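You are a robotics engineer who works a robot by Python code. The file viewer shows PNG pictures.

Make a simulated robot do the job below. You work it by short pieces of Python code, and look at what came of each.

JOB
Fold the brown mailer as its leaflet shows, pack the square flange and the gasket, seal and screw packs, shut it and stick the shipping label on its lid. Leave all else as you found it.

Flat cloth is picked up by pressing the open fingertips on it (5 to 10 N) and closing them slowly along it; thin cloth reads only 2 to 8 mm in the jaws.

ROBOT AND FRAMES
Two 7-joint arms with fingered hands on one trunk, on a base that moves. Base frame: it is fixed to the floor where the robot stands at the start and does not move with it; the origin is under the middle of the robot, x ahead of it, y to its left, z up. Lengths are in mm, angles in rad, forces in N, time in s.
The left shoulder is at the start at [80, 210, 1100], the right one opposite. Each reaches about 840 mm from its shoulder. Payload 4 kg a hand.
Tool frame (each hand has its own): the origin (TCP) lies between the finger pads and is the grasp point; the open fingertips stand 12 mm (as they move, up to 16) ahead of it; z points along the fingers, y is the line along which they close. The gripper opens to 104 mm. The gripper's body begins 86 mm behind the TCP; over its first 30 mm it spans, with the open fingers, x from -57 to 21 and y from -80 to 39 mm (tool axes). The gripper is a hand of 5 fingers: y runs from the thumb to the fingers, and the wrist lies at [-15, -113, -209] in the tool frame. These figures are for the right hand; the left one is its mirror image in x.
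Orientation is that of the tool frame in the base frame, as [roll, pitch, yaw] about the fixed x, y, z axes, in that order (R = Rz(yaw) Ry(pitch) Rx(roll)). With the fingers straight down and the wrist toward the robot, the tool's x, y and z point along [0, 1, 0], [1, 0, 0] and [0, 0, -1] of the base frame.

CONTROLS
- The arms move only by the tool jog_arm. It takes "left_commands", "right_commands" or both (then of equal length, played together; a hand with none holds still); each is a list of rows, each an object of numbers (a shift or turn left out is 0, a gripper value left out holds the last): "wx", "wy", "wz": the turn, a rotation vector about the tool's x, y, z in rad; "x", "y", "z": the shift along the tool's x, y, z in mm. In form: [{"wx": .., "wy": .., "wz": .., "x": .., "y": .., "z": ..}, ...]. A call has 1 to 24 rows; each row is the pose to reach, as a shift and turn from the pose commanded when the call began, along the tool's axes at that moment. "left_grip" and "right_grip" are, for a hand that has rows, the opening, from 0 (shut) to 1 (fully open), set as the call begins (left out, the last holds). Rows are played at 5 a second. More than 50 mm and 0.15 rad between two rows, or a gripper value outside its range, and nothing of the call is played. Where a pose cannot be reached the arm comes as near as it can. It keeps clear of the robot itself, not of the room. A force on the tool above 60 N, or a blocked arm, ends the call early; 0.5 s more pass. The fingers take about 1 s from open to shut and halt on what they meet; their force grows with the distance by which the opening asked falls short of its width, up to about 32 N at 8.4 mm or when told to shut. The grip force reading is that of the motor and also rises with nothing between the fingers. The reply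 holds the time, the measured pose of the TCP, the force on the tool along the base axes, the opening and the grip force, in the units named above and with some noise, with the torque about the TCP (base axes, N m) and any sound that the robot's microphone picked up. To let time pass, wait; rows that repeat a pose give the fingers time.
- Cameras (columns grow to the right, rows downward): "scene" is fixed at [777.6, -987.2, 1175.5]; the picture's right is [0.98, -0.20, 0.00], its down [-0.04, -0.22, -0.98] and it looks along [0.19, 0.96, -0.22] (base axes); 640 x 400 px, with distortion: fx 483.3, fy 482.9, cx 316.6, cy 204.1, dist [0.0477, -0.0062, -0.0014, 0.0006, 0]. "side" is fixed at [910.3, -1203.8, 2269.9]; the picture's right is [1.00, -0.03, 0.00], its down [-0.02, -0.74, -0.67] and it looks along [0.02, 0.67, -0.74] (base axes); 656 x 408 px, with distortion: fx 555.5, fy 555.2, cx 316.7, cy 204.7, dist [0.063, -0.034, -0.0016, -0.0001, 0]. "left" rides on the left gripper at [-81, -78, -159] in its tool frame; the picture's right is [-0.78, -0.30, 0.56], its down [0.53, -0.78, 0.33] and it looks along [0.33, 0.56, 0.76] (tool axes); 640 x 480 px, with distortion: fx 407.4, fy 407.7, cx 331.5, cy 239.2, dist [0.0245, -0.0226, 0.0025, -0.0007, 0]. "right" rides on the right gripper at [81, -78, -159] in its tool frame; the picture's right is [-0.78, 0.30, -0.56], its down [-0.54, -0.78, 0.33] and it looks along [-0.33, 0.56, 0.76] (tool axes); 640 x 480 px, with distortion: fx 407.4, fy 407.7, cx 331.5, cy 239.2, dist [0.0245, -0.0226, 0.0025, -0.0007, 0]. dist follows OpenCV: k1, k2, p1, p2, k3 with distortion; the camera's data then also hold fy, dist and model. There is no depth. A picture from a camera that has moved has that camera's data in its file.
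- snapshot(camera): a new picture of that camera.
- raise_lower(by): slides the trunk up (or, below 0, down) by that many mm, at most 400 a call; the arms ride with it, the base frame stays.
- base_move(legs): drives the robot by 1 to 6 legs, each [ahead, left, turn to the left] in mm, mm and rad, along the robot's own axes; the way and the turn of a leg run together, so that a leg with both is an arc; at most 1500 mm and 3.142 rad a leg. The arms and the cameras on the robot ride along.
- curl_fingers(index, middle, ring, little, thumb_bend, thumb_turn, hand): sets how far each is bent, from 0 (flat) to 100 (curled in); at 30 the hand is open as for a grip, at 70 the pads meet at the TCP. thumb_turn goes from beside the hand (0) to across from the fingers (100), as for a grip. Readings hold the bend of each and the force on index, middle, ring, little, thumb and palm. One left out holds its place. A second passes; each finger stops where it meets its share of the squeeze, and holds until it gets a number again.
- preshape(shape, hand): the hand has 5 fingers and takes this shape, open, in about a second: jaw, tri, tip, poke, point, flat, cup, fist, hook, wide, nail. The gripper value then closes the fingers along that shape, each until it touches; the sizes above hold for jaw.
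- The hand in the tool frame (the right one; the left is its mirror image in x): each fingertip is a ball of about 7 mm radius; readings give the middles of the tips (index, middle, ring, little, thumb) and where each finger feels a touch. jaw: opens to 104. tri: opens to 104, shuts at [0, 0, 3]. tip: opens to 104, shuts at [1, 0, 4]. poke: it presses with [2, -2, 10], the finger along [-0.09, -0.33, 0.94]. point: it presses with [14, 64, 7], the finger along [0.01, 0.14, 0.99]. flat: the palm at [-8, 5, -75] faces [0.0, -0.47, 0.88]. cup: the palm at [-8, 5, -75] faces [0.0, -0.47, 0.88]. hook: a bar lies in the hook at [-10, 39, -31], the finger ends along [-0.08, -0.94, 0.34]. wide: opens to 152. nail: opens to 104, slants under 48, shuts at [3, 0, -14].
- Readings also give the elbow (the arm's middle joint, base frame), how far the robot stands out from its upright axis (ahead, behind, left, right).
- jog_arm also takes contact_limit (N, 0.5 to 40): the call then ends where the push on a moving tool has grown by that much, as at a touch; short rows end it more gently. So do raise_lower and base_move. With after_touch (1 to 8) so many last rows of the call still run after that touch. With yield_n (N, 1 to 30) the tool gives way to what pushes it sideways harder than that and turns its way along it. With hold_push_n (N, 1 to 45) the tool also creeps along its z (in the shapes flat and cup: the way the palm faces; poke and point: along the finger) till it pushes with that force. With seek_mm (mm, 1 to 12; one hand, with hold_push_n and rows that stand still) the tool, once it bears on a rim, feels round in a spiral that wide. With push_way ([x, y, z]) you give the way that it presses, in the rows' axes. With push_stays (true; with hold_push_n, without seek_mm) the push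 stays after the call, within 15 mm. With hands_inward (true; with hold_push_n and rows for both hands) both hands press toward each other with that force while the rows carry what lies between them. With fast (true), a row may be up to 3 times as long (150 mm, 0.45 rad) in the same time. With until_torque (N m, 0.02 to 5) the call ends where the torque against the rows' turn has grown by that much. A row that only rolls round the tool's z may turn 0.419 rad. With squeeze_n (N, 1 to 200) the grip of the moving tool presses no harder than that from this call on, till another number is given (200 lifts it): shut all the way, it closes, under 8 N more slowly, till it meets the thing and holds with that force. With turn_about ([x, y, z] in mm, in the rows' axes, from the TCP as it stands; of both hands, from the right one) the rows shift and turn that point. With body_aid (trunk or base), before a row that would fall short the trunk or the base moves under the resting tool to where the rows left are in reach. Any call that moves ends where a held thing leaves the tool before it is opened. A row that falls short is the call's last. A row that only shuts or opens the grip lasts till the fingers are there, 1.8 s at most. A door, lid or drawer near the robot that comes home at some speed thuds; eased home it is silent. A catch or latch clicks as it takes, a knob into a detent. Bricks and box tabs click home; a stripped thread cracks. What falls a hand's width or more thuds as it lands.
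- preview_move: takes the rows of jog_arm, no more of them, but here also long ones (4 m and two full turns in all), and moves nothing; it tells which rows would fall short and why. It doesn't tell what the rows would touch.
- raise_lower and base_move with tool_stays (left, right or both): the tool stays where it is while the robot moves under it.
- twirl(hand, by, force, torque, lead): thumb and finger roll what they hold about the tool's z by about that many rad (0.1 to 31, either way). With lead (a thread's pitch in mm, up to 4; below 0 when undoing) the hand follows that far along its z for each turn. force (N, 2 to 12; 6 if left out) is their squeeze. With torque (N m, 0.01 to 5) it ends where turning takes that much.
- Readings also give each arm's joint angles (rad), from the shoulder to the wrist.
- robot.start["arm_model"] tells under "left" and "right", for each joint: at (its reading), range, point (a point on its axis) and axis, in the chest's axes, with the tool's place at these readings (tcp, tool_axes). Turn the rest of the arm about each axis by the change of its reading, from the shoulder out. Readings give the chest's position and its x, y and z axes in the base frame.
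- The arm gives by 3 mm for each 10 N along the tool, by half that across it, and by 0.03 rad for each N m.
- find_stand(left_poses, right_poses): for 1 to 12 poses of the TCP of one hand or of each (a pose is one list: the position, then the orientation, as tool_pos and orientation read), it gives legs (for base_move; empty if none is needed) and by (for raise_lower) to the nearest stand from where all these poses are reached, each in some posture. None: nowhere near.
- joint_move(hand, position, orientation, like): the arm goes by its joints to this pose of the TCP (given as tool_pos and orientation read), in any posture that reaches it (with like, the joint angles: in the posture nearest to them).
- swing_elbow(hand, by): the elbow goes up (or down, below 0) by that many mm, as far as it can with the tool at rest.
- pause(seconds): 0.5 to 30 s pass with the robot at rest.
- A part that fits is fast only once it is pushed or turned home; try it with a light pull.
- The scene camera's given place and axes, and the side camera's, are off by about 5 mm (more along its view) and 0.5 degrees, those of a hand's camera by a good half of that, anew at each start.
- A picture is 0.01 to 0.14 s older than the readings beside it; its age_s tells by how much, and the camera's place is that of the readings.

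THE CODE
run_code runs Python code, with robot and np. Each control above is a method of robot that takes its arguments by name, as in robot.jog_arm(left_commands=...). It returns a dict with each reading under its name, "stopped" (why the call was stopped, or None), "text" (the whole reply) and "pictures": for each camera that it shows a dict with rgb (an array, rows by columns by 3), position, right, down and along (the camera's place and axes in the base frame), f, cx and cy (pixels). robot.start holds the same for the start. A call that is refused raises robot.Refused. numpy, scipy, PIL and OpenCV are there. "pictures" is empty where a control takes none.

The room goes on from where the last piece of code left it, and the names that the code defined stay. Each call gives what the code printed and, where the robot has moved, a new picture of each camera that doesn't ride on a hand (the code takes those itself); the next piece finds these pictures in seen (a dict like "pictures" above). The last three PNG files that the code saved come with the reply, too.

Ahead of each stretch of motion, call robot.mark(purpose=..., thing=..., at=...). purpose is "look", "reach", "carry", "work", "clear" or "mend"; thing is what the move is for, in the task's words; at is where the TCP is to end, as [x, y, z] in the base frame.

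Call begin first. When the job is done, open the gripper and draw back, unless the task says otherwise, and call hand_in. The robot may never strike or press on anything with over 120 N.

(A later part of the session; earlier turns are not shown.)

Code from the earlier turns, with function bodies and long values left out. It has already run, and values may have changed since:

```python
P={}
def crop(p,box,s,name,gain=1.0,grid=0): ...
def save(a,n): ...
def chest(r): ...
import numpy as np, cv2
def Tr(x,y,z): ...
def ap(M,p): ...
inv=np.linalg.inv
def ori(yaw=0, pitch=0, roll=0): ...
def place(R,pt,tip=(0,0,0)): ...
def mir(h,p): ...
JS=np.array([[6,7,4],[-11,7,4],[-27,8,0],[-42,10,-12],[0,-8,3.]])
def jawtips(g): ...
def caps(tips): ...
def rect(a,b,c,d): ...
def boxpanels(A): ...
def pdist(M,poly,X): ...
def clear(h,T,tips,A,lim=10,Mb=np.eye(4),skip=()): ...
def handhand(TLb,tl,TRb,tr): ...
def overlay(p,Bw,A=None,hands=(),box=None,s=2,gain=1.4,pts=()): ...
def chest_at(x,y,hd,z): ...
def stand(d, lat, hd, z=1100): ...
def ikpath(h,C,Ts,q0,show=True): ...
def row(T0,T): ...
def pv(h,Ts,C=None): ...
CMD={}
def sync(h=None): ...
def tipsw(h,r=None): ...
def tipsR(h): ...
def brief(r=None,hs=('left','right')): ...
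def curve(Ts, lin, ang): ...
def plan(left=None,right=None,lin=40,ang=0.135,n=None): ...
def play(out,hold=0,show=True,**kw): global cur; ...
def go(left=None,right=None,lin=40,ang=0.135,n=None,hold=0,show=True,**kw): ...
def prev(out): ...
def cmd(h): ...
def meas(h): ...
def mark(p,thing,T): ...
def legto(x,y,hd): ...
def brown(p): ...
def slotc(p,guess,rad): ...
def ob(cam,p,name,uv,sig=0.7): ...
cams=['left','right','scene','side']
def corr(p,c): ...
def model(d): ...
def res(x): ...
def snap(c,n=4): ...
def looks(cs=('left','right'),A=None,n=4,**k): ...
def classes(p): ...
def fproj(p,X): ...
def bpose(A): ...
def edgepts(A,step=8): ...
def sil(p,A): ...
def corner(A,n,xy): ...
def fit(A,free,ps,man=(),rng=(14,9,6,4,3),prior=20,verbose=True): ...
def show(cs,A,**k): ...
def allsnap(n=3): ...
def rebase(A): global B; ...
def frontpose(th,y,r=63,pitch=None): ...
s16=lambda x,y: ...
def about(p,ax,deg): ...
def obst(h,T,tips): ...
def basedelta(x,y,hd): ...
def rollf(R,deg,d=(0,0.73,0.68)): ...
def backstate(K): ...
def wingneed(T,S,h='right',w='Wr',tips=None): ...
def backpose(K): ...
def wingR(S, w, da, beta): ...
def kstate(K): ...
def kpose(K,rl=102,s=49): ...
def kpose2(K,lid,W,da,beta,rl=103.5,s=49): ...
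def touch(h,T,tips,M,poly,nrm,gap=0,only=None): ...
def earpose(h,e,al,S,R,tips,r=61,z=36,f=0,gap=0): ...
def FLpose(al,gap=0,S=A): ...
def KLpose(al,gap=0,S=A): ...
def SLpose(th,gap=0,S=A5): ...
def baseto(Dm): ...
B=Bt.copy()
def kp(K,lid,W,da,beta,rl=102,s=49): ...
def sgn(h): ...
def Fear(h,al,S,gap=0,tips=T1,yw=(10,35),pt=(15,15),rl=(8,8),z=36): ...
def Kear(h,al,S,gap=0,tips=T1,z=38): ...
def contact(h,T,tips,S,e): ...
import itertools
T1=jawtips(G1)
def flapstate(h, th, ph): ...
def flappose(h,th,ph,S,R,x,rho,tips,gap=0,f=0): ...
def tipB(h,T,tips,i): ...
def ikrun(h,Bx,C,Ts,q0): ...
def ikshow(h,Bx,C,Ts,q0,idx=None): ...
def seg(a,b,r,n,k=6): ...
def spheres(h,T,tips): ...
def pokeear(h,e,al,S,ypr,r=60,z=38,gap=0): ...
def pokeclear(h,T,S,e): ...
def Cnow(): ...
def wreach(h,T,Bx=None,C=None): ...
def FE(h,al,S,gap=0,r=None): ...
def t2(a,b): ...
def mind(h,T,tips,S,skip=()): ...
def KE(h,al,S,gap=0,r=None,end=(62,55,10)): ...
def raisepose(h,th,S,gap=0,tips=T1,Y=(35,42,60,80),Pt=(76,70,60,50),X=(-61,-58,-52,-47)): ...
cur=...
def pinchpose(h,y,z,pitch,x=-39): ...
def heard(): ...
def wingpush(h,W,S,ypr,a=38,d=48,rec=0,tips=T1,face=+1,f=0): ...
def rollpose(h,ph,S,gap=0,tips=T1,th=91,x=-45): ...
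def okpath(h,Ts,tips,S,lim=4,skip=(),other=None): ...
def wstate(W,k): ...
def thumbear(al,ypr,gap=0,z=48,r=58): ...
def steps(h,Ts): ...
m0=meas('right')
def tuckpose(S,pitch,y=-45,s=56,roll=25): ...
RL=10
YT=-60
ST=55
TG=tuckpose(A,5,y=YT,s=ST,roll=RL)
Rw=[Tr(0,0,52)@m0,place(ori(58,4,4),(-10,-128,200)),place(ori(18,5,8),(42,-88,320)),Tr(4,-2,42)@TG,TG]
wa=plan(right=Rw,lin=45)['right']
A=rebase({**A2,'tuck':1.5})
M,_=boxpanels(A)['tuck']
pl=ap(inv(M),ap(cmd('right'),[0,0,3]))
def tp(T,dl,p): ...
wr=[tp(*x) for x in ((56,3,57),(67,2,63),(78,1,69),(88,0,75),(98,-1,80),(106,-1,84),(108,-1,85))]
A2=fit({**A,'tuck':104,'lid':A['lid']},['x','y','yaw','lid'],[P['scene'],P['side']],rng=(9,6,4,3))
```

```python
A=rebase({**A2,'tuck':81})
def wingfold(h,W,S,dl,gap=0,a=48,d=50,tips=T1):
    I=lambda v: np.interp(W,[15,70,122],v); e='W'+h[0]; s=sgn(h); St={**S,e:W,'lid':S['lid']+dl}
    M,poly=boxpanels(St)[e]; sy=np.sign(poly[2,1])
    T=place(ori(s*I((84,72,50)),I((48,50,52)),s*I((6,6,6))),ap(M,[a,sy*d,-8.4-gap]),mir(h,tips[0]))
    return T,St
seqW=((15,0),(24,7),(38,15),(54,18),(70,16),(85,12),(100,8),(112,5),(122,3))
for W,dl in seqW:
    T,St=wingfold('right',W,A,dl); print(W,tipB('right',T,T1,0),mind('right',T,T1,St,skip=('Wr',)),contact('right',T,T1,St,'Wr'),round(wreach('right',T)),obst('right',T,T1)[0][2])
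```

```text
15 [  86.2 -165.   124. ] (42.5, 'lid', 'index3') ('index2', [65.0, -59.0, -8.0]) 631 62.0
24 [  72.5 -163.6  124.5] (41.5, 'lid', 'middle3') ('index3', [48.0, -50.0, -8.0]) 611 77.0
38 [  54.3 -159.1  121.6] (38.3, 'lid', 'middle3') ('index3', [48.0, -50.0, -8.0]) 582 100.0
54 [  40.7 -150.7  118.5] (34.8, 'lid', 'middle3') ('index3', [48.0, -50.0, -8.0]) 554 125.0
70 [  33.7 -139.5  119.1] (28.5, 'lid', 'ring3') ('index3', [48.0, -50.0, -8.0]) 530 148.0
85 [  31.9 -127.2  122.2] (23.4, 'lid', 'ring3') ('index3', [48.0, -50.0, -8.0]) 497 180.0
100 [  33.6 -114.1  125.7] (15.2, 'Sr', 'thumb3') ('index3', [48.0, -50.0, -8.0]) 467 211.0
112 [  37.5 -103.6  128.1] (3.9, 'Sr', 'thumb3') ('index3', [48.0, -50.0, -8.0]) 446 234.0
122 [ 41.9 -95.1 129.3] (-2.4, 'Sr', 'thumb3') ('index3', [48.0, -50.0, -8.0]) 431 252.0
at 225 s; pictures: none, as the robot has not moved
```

```python
def wingp(h,W,S,dl,ypr,gap=0,a=48,d=50,tips=T1):
    e='W'+h[0]; s=sgn(h); St={**S,e:W,'lid':S['lid']+dl}; M,poly=boxpanels(St)[e]; sy=np.sign(poly[2,1])
    return place(ori(s*ypr[0],ypr[1],s*ypr[2]),ap(M,[a,sy*d,-8.4-gap]),mir(h,tips[0])),St
def wingq(h,T,St,tips):
    e='W'+h[0]; M,poly=boxpanels(St)[e]; Sp,Rr,N=spheres(h,T,tips); d=pdist(M,poly,Sp)-Rr
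    k=np.array([n!='index3' for n in N]); i=np.where(k,d,99).argmin()
    return min(mind(h,T,tips,St,skip=(e,)),(round(float(d[i])*2+5,1),e,N[i]))
G3=jawtips(0.3)
for W,dl in ((15,0),(54,18),(85,12),(122,3)):
    o=[]
    for ypr in itertools.product((30,45,60,75),(20,35,50,62),(0,15,30,45)):
        T,St=wingp('right',W,A,dl,ypr,tips=G3,d=52,a=50)
        if wreach('right',T)<572: o.append((wingq('right',T,St,G3),ypr,round(wreach('right',T))))
    for x in sorted(o,key=lambda x:-x[0][0])[:7]: print(W,x)
```

```text
15 ((18.8, 'Wr', 'index2'), (30, 20, 45), 536)
15 ((13.1, 'Wr', 'index2'), (30, 35, 45), 537)
15 ((12.9, 'Wr', 'index2'), (45, 20, 30), 550)
15 ((11.5, 'Wr', 'index2'), (30, 20, 30), 492)
15 ((8.3, 'Wr', 'index2'), (45, 35, 30), 548)
15 ((7.8, 'Wr', 'index2'), (30, 50, 45), 551)
15 ((4.3, 'Wr', 'index2'), (45, 50, 30), 558)
54 ((28.0, 'Wr', 'index2'), (30, 35, 45), 491)
54 ((27.6, 'Wr', 'middle3'), (30, 20, 45), 489)
54 ((27.1, 'Wr', 'index2'), (30, 50, 45), 507)
54 ((25.2, 'Wr', 'middle3'), (45, 20, 45), 549)
54 ((24.5, 'Wr', 'middle3'), (45, 35, 45), 553)
54 ((24.1, 'Wr', 'middle3'), (45, 50, 45), 567)
54 ((23.5, 'Wr', 'index2'), (45, 62, 30), 531)
85 ((20.7, 'Wr', 'index2'), (30, 20, 45), 472)
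85 ((20.5, 'Wr', 'middle3'), (30, 35, 45), 474)
85 ((18.7, 'Wr', 'middle3'), (45, 50, 30), 496)
85 ((18.6, 'Wr', 'index2'), (30, 35, 30), 422)
85 ((17.9, 'Wr', 'index2'), (45, 50, 15), 440)
85 ((17.9, 'Wr', 'middle3'), (60, 50, 15), 502)
85 ((17.2, 'Wr', 'index2'), (45, 35, 30), 484)
122 ((13.3, 'Wr', 'index2'), (30, 35, 15), 373)
122 ((13.1, 'Ir', 'thumb3'), (30, 50, 0), 340)
122 ((12.3, 'Tr', 'thumb3'), (45, 50, 0), 387)
122 ((12.2, 'Tr', 'thumb3'), (30, 50, 15), 381)
122 ((10.2, 'Wr', 'middle2'), (45, 35, 0), 379)
122 ((9.5, 'Wr', 'index2'), (30, 35, 0), 334)
122 ((9.5, 'Tr', 'thumb3'), (30, 62, 0), 363)
at 225 s; pictures: none, as the robot has not moved
```

```python
def WF(h,W,S,dl,gap=0):
    I=lambda v: np.interp(W,[15,54,85,122],v)
    return wingp(h,W,S,dl,(I((33,33,33,32)),I((35,42,45,46)),I((42,36,24,10))),gap=gap,a=50,d=52,tips=G3)
W0,_=WF('right',15,A,0,gap=7)
c0=cmd('right')
rel=[Tr(0,0,12)@c0,Tr(-4,0,22)@c0]
v=[Tr(-42,-4,28)@c0,place(ori(18,62,26),(5,-170,200),G3[0]),place(ori(30,42,38),(62,-208,140),G3[0]),place(ori(33,35,42),(98,-196,128),G3[0]),W0]
_c=CMD['right']; CMD['right']=B@rel[-1]; wa=plan(right=v,lin=36)['right']; CMD['right']=_c
okpath('right',wa,G3,A,lim=4,other=(meas('left'),JS))
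sw=[WF('right',W,A,dl) for W,dl in ((17,2),(24,7),(33,13),(44,17),(56,18),(68,16),(78,14))]
print([wingq('right',T,St,G3)[0] for T,St in sw],[round(wreach('right',T)) for T in wa],min(obst('right',T,G3)[0][2] for T in wa))
al=list(wa)+[T for T,_ in sw]
ikshow('right',B,Cnow(),al,cur['right_joint angles'],idx=(2,5,8,len(al)-1))
print(pv('right',[B@T for T in al])['text'])
```

```text
right [19.1, 20.4, 18.8, 29.0, 46.9, 56.2, 53.0, 46.7, 39.2, 30.4, 21.9, 21.9, 6.9] (6.9, 'Wr', 'index3')
 hands 57.1
[13.7, 17.3, 21.1, 23.3, 23.5, 21.3, 19.7] [328, 311, 300, 302, 316, 338, 363, 393, 431, 473, 513, 557, 547] 131.0
   2 [0.97, 1.15, -1.84, 1.96, -1.14, -0.86, 2.15] err 0 0.00 elbowB [-339. -454.  181.] wrist/chest [ 347. -179. -128.]
   5 [1.24, 1.61, -2.07, 1.87, -1.41, -0.74, 3.0] err 47 0.19 elbowB [-400. -503.  320.] wrist/chest [ 357. -323. -116.]
   6 [1.57, 1.19, -1.71, 1.87, -1.69, -0.12, 3.0] err 113 0.44 elbowB [-500. -493.  189.] wrist/chest [ 335. -377. -106.]
   8 [1.16, 0.85, -1.16, 1.41, -0.9, 0.87, 2.14] err 0 0.00 elbowB [-407. -424.   94.] wrist/chest [ 440. -401. -131.]
   19 [1.05, 0.89, -1.27, 1.42, -0.99, 0.78, 2.18] err 0 0.00 elbowB [-382. -423.  104.] wrist/chest [ 460. -344. -141.]
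every row is in reach
right fingertips at the last pose, as now bent (base frame): [[624.0, 111.0, 905.0], [640.0, 109.0, 902.0], [656.0, 106.0, 897.0], [672.0, 96.0, 900.0], [625.0, 101.0, 897.0]]
at 225 s; pictures: scene, side
```

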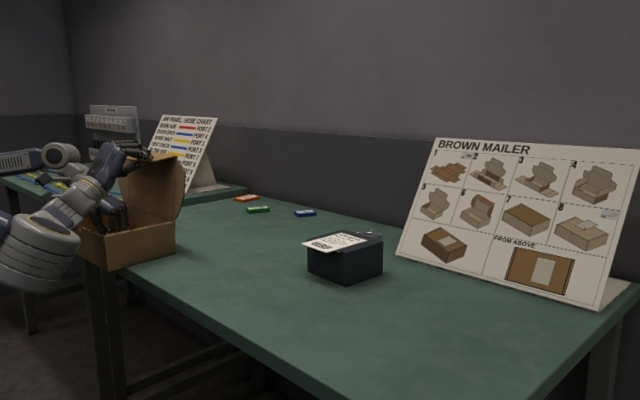

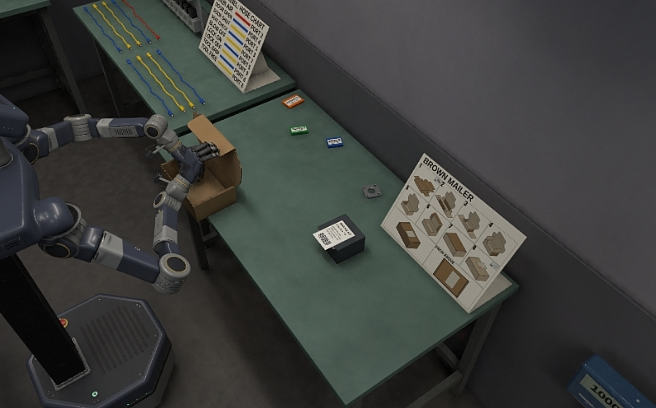

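```python
mark('clear','tuck flap of the mailer',v[0])
play({'right':rel+[rel[-1]]*2},right_grip=0.3)
assert max(cur['right_finger forces'])<1.0
mark('reach','right lid wing of the mailer',W0)
play({'right':wa})
allsnap(4)
A2=fit(A,['x','y','yaw','lid'],[P['scene'],P['side']],rng=(9,6,4,3))
show(['scene','side','right'],A2)
```

```text
t 225.9 stopped: None []
  left tcp [-0.3 51.3 10.7] ypr [-57.1  -0.3   0. ] cmd-meas [ -1.3   0.6 -11.7] F [-1.  -0.  24.1] w 0.0 ff [0.1, 0.0, 0.1, 0.0, 0.0, 0.1]
    tips [[-6.1, 49.4, 8.8], [10.3, 55.4, 7.9], [24.8, 63.7, 9.9], [38.5, 68.7, 23.2], [2.1, 50.6, 12.2]] elbow [-252.  371.  169.] q [0.58, 1.14, -1.33, 1.42, 1.26, -1.09, -0.27]
  right tcp [ 48.5 -59.6 242.6] ypr [ 2.1 85.2  8.2] cmd-meas [ 1.9 -0.8  0.1] F [-0.  -0.7  0.3] w 32.8 ff [0.1, 0.0, 0.0, 0.1, 0.1, 0.0]
    tips [[53.3, -52.6, 265.4], [56.2, -70.0, 266.5], [55.3, -85.3, 264.9], [46.1, -103.5, 269.0], [49.1, -59.6, 218.3]] elbow [-275. -390.  155.] q [0.65, 1.06, -1.72, 1.72, -1.21, -1.09, 2.0]
  note: ["right joints allow a turn about the tool's z of: [4.887, -1.222]"]
t 230.3 stopped: None []
  left tcp [-0.2 51.1 10.7] ypr [-57.1  -0.3   0.1] cmd-meas [ -1.4   0.8 -11.7] F [-0.2  0.1 24.6] w 0.0 ff [0.0, 0.0, 0.1, 0.0, 0.0, 0.0]
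    tips [[-6.0, 49.2, 8.8], [10.4, 55.2, 7.9], [24.9, 63.6, 9.9], [38.6, 68.5, 23.2], [2.2, 50.4, 12.2]] elbow [-256.  368.  168.] q [0.58, 1.14, -1.33, 1.42, 1.26, -1.09, -0.27]
  right tcp [  82.  -183.8  109.2] ypr [33.1 35.4 41.5] cmd-meas [-0.3 -0.3  1.9] F [-0.1 -0.1 -0.2] w 33.6 ff [0.0, 0.1, 0.1, 0.0, 0.1, 0.1]
    tips [[93.1, -167.7, 123.5], [104.9, -175.9, 113.3], [116.6, -184.5, 108.1], [130.7, -199.8, 108.9], [65.7, -192.7, 93.4]] elbow [-287. -408.  173.] q [0.73, 1.16, -1.2, 0.75, -0.67, 1.18, 2.14]
  note: ["right joints allow a turn about the tool's z of: [0.698, -0.349]"]
fit {'x': '0.3(0.4)', 'y': '0.1(0.4)', 'yaw': '-0.2(0.1)', 'lid': '-4.0(0.2)'} n [69, 221] med 0.59
at 230 s; pictures: scene, side, a.png, b.png, c.png
```

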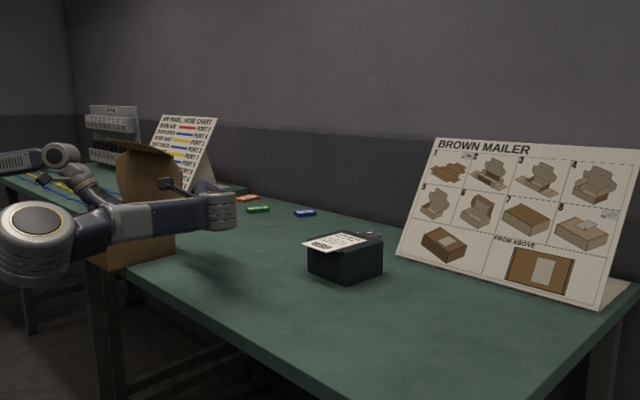

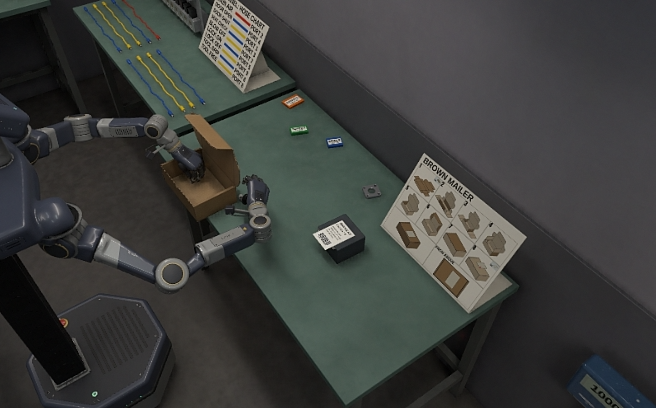

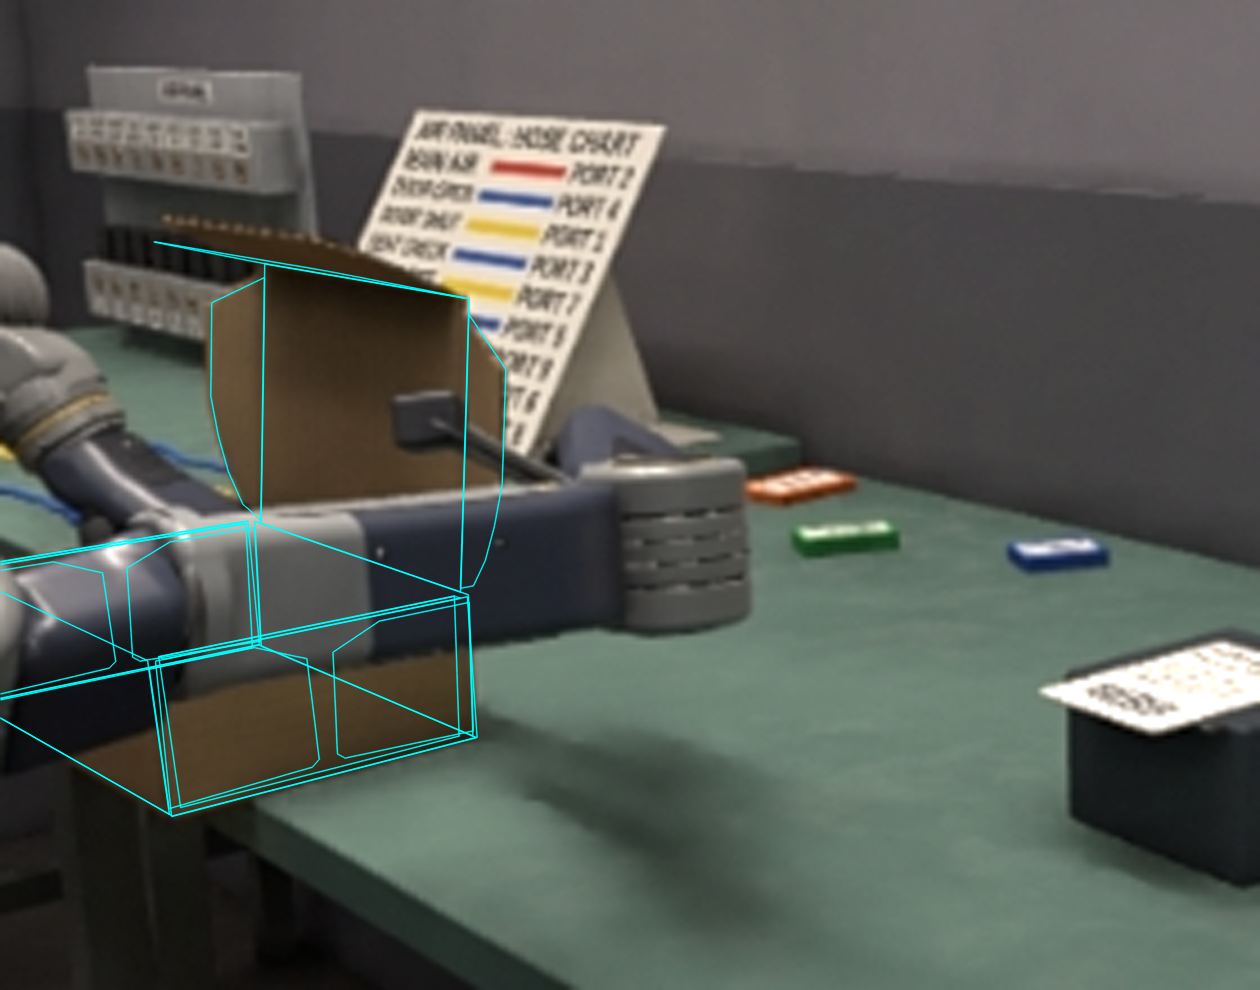

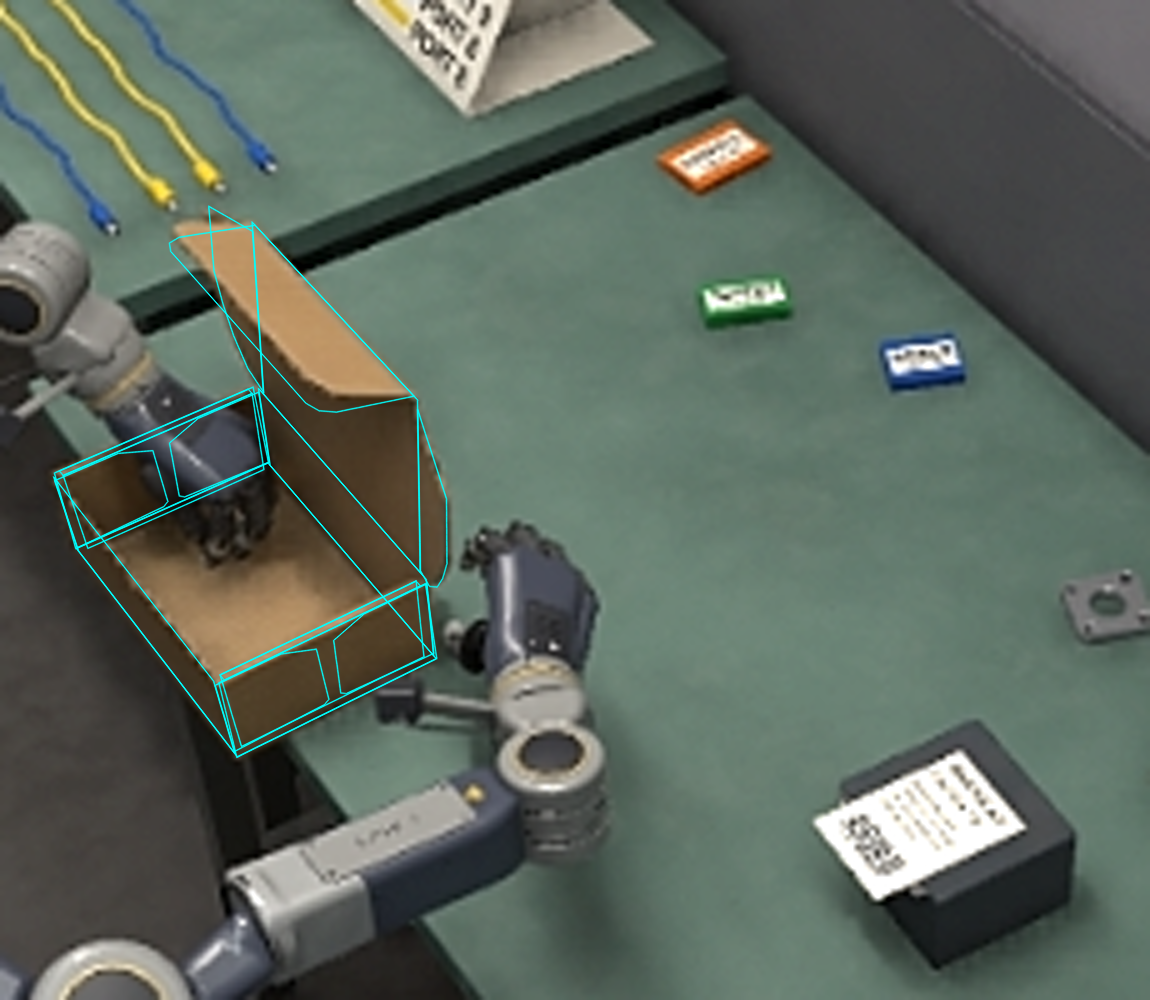

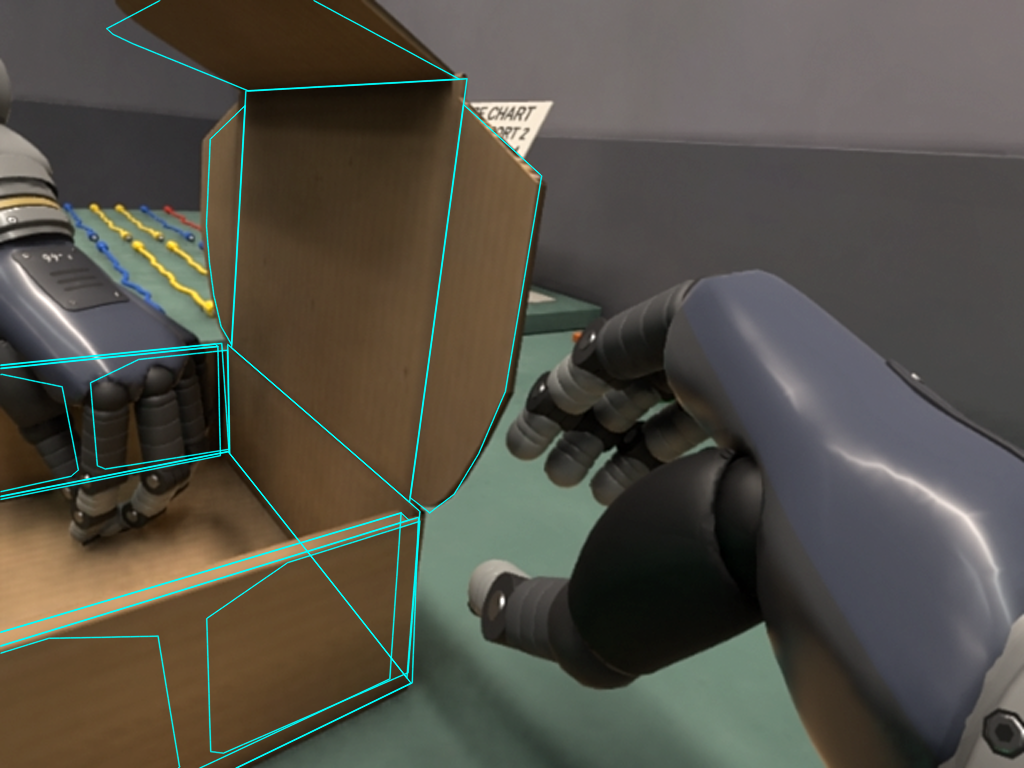

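```python
import inspect
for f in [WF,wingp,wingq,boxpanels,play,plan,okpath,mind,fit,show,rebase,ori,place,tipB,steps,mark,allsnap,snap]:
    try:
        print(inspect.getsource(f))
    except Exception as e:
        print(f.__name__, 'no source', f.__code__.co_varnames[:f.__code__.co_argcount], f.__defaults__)
print(A); print(A2)
print([s[1] for s in sw][:2])
```

```text
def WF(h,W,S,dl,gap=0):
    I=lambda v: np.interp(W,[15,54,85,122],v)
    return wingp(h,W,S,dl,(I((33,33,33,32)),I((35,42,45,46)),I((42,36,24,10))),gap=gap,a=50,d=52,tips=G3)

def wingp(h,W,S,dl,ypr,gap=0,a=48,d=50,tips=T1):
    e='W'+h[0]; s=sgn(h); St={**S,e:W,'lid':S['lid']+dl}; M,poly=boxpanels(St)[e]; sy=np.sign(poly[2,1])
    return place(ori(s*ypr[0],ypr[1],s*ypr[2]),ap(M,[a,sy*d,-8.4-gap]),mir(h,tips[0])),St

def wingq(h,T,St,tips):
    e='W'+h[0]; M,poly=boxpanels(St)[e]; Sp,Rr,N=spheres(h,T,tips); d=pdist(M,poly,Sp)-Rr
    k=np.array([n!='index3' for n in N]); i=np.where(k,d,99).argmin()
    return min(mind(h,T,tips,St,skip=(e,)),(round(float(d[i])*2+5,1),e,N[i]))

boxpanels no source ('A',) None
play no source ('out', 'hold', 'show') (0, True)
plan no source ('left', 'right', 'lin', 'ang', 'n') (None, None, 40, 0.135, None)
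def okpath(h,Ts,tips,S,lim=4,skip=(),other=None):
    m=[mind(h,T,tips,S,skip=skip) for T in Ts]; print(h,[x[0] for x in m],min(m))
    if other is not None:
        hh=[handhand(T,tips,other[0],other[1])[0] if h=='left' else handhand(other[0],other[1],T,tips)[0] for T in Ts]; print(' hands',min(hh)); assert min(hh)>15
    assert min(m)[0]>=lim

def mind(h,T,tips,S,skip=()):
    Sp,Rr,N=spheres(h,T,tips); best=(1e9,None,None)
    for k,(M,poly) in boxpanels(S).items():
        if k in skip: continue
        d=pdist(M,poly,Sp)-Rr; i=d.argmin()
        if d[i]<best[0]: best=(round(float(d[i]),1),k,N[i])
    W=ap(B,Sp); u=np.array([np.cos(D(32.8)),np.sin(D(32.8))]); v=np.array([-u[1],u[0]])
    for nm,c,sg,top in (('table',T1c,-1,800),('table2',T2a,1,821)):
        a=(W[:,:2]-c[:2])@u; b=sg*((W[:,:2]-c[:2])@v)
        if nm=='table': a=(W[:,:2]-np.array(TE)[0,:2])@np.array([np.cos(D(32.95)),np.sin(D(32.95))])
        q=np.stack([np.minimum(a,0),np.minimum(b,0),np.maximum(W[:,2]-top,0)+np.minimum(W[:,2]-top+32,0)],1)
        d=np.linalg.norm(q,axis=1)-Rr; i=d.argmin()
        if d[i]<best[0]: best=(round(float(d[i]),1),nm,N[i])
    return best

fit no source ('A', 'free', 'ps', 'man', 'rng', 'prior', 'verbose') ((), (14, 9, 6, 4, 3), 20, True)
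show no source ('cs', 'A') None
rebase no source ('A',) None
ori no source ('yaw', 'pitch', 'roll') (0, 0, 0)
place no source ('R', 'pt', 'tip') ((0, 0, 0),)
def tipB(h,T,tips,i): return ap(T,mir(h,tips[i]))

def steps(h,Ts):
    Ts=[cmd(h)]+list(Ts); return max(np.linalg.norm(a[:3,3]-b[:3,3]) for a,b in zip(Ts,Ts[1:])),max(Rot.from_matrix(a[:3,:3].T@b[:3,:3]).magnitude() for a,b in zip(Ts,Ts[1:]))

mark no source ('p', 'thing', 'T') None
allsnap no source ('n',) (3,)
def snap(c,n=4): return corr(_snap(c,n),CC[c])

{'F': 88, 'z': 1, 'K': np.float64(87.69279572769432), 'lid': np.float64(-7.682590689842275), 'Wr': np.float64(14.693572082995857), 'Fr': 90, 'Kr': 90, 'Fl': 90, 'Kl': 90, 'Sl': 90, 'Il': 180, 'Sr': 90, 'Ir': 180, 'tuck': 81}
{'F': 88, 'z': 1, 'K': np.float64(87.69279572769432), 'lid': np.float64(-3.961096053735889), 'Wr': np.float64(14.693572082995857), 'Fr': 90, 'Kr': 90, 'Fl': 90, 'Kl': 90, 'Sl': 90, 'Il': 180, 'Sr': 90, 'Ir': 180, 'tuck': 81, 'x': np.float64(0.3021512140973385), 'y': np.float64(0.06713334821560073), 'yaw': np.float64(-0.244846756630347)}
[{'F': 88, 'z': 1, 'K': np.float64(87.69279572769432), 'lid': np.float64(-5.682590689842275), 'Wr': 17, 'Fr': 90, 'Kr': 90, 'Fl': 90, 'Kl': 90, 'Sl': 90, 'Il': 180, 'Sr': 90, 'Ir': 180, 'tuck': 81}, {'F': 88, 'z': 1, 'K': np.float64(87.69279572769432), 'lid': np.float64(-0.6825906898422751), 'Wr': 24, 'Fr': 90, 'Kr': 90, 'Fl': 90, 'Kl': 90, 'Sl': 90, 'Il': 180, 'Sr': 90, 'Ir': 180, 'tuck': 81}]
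at 230 s; pictures: none, as the robot has not moved
```

```python
A['tuck']=71
P=allsnap(3)
print(P.keys())
show(['side','scene','right'],A)
print(np.round(cmd('left')[:3,3],1),np.round(meas('left')[:3,3],1))
print(np.round(cmd('right')[:3,3],1),np.round(meas('right')[:3,3],1))
```

```text
Traceback (most recent call last):
  File "code130", line 3, in <module>
    print(P.keys())
          ^^^^^^
AttributeError: 'list' object has no attribute 'keys'
at 230 s; pictures: none, as the robot has not moved
```

```python
print(len(P),[type(p) for p in P], P[0].keys() if isinstance(P[0],dict) else None)
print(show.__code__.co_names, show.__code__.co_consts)
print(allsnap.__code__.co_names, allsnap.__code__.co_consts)
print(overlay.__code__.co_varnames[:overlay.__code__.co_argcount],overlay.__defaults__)
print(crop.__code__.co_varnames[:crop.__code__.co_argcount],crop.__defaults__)
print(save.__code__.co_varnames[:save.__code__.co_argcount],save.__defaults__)
print(np.round(cmd('left')[:3,3],1),np.round(meas('left')[:3,3],1))
print(np.round(cmd('right')[:3,3],1),np.round(meas('right')[:3,3],1))
```

```text
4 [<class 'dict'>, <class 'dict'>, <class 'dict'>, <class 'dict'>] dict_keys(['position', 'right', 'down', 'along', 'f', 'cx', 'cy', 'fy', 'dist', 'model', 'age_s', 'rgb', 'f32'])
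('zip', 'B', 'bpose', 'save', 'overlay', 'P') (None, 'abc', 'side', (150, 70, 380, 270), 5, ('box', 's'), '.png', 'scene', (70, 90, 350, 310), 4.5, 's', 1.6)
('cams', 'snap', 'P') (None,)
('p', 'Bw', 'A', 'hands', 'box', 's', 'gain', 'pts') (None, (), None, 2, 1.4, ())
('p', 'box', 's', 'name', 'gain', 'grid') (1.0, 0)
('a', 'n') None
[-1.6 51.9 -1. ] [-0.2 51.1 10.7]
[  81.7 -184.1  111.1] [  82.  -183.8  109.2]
at 230 s; pictures: none, as the robot has not moved
```

```python
print(cams)
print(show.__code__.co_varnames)
Ax={**A2,'tuck':71}
show(['side','scene','right'],Ax)
```

```text
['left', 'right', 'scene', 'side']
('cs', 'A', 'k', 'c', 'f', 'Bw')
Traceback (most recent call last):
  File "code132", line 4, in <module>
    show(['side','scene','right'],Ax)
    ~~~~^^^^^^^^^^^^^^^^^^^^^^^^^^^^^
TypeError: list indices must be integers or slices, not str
at 230 s; pictures: none, as the robot has not moved
```

```python
P=dict(zip(cams,P))
show(['side','scene','right'],Ax)
```

```text
at 230 s; pictures: a.png, b.png, c.png
```

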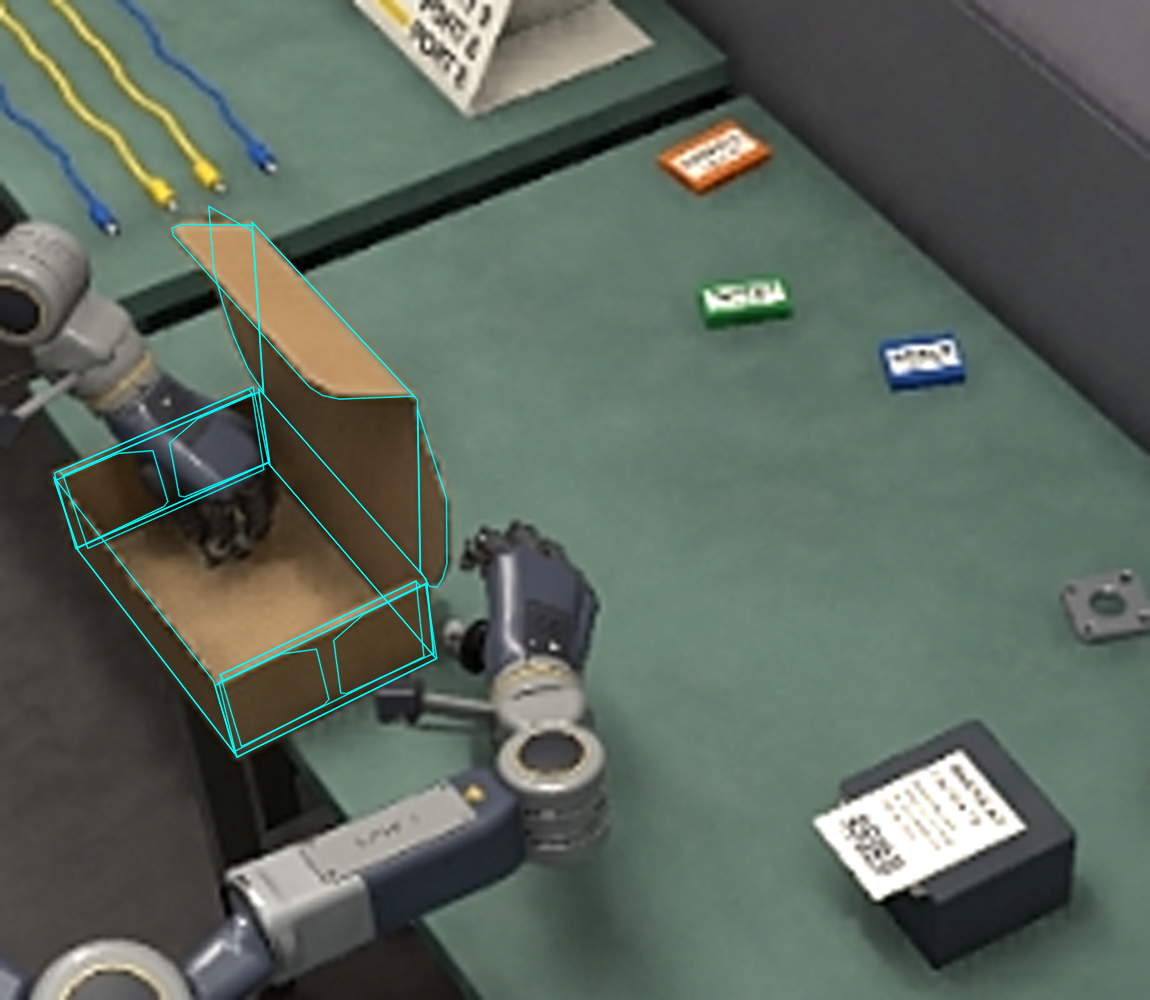

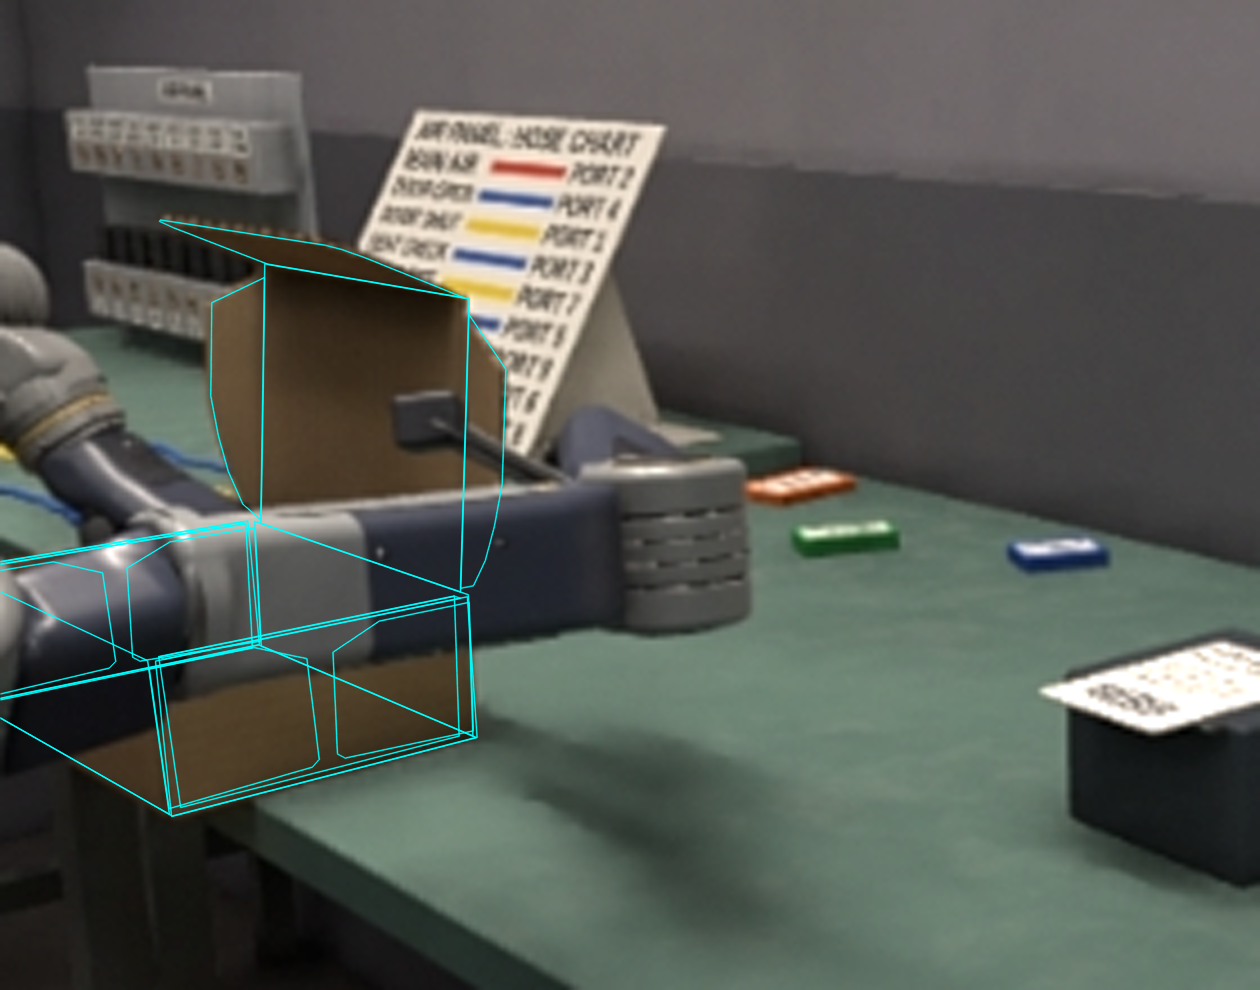

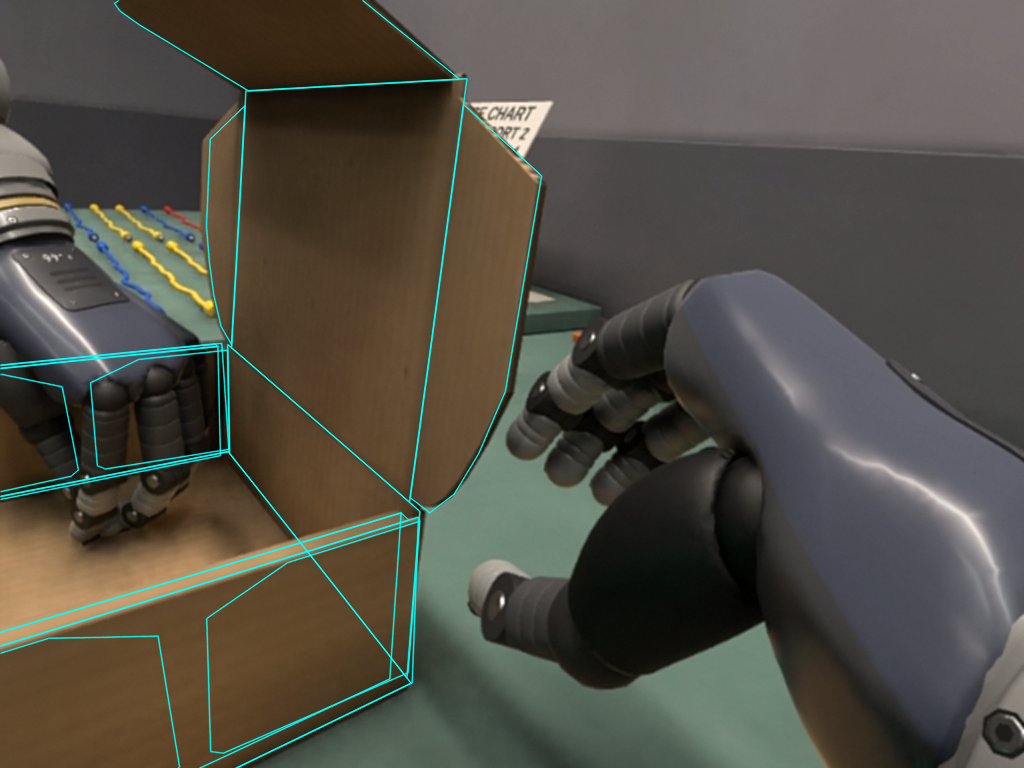

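```python
Ts=[s[0] for s in sw]
print(steps('right',Ts),[wingq('right',T,S,G3) for T,S in sw])
CL=CMD['left'].copy()
mark('work','right lid wing of the mailer',Ts[-1])
r=play({'right':Ts})
CMD['left']=CL
brief(r) if False else None
allsnap(3)
A3=fit({**A2,'tuck':71,'Wr':78,'lid':6},['x','y','yaw','lid'],[P['side'],P['scene'],P['right']])
show(['side','scene','right'],A3)
```

```text
(np.float64(13.254476338638122), 0.08356715898324957) [(13.7, 'Wr', 'index2'), (17.3, 'Wr', 'index2'), (21.1, 'Wr', 'index2'), (23.3, 'Wr', 'index2'), (23.5, 'Wr', 'index2'), (21.3, 'Wr', 'index2'), (19.7, 'Wr', 'index2')]
t 232.2 stopped: None []
  left tcp [-1.6 50.3 11.3] ypr [-57.1  -0.3  -0. ] cmd-meas [  0.    1.6 -12.3] F [-0.4  1.  23.6] w 0.0 ff [0.0, 0.1, 0.0, 0.1, 0.0, 0.0]
    tips [[-7.4, 48.4, 9.4], [9.0, 54.3, 8.5], [23.5, 62.7, 10.5], [37.2, 67.7, 23.8], [0.8, 49.6, 12.8]] elbow [-256.  370.  166.] q [0.58, 1.14, -1.33, 1.41, 1.26, -1.1, -0.27]
  right tcp [  20.5 -147.8  107.4] ypr [33.1 44.5 26.7] cmd-meas [-0.4 -0.5 -0.2] F [ 0.8 -1.4  0. ] w 31.8 ff [1.6, 0.1, 0.0, 0.1, 0.0, 0.0]
    tips [[29.7, -133.5, 121.2], [42.9, -143.2, 116.5], [53.8, -154.0, 114.8], [64.5, -171.1, 119.9], [7.1, -155.6, 88.7]] elbow [-379. -436.  115.] q [1.08, 0.94, -1.35, 1.43, -0.9, 0.73, 2.14]
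  note: ["right joints allow a turn about the tool's z of: [0.873, -6.283]"]
fit {'x': '-3.8(0.5)', 'y': '-1.2(0.4)', 'yaw': '-0.2(0.1)', 'lid': '3.3(0.2)'} n [160, 119, 31] med 0.79
at 232 s; pictures: scene, side, a.png, b.png, c.png
```

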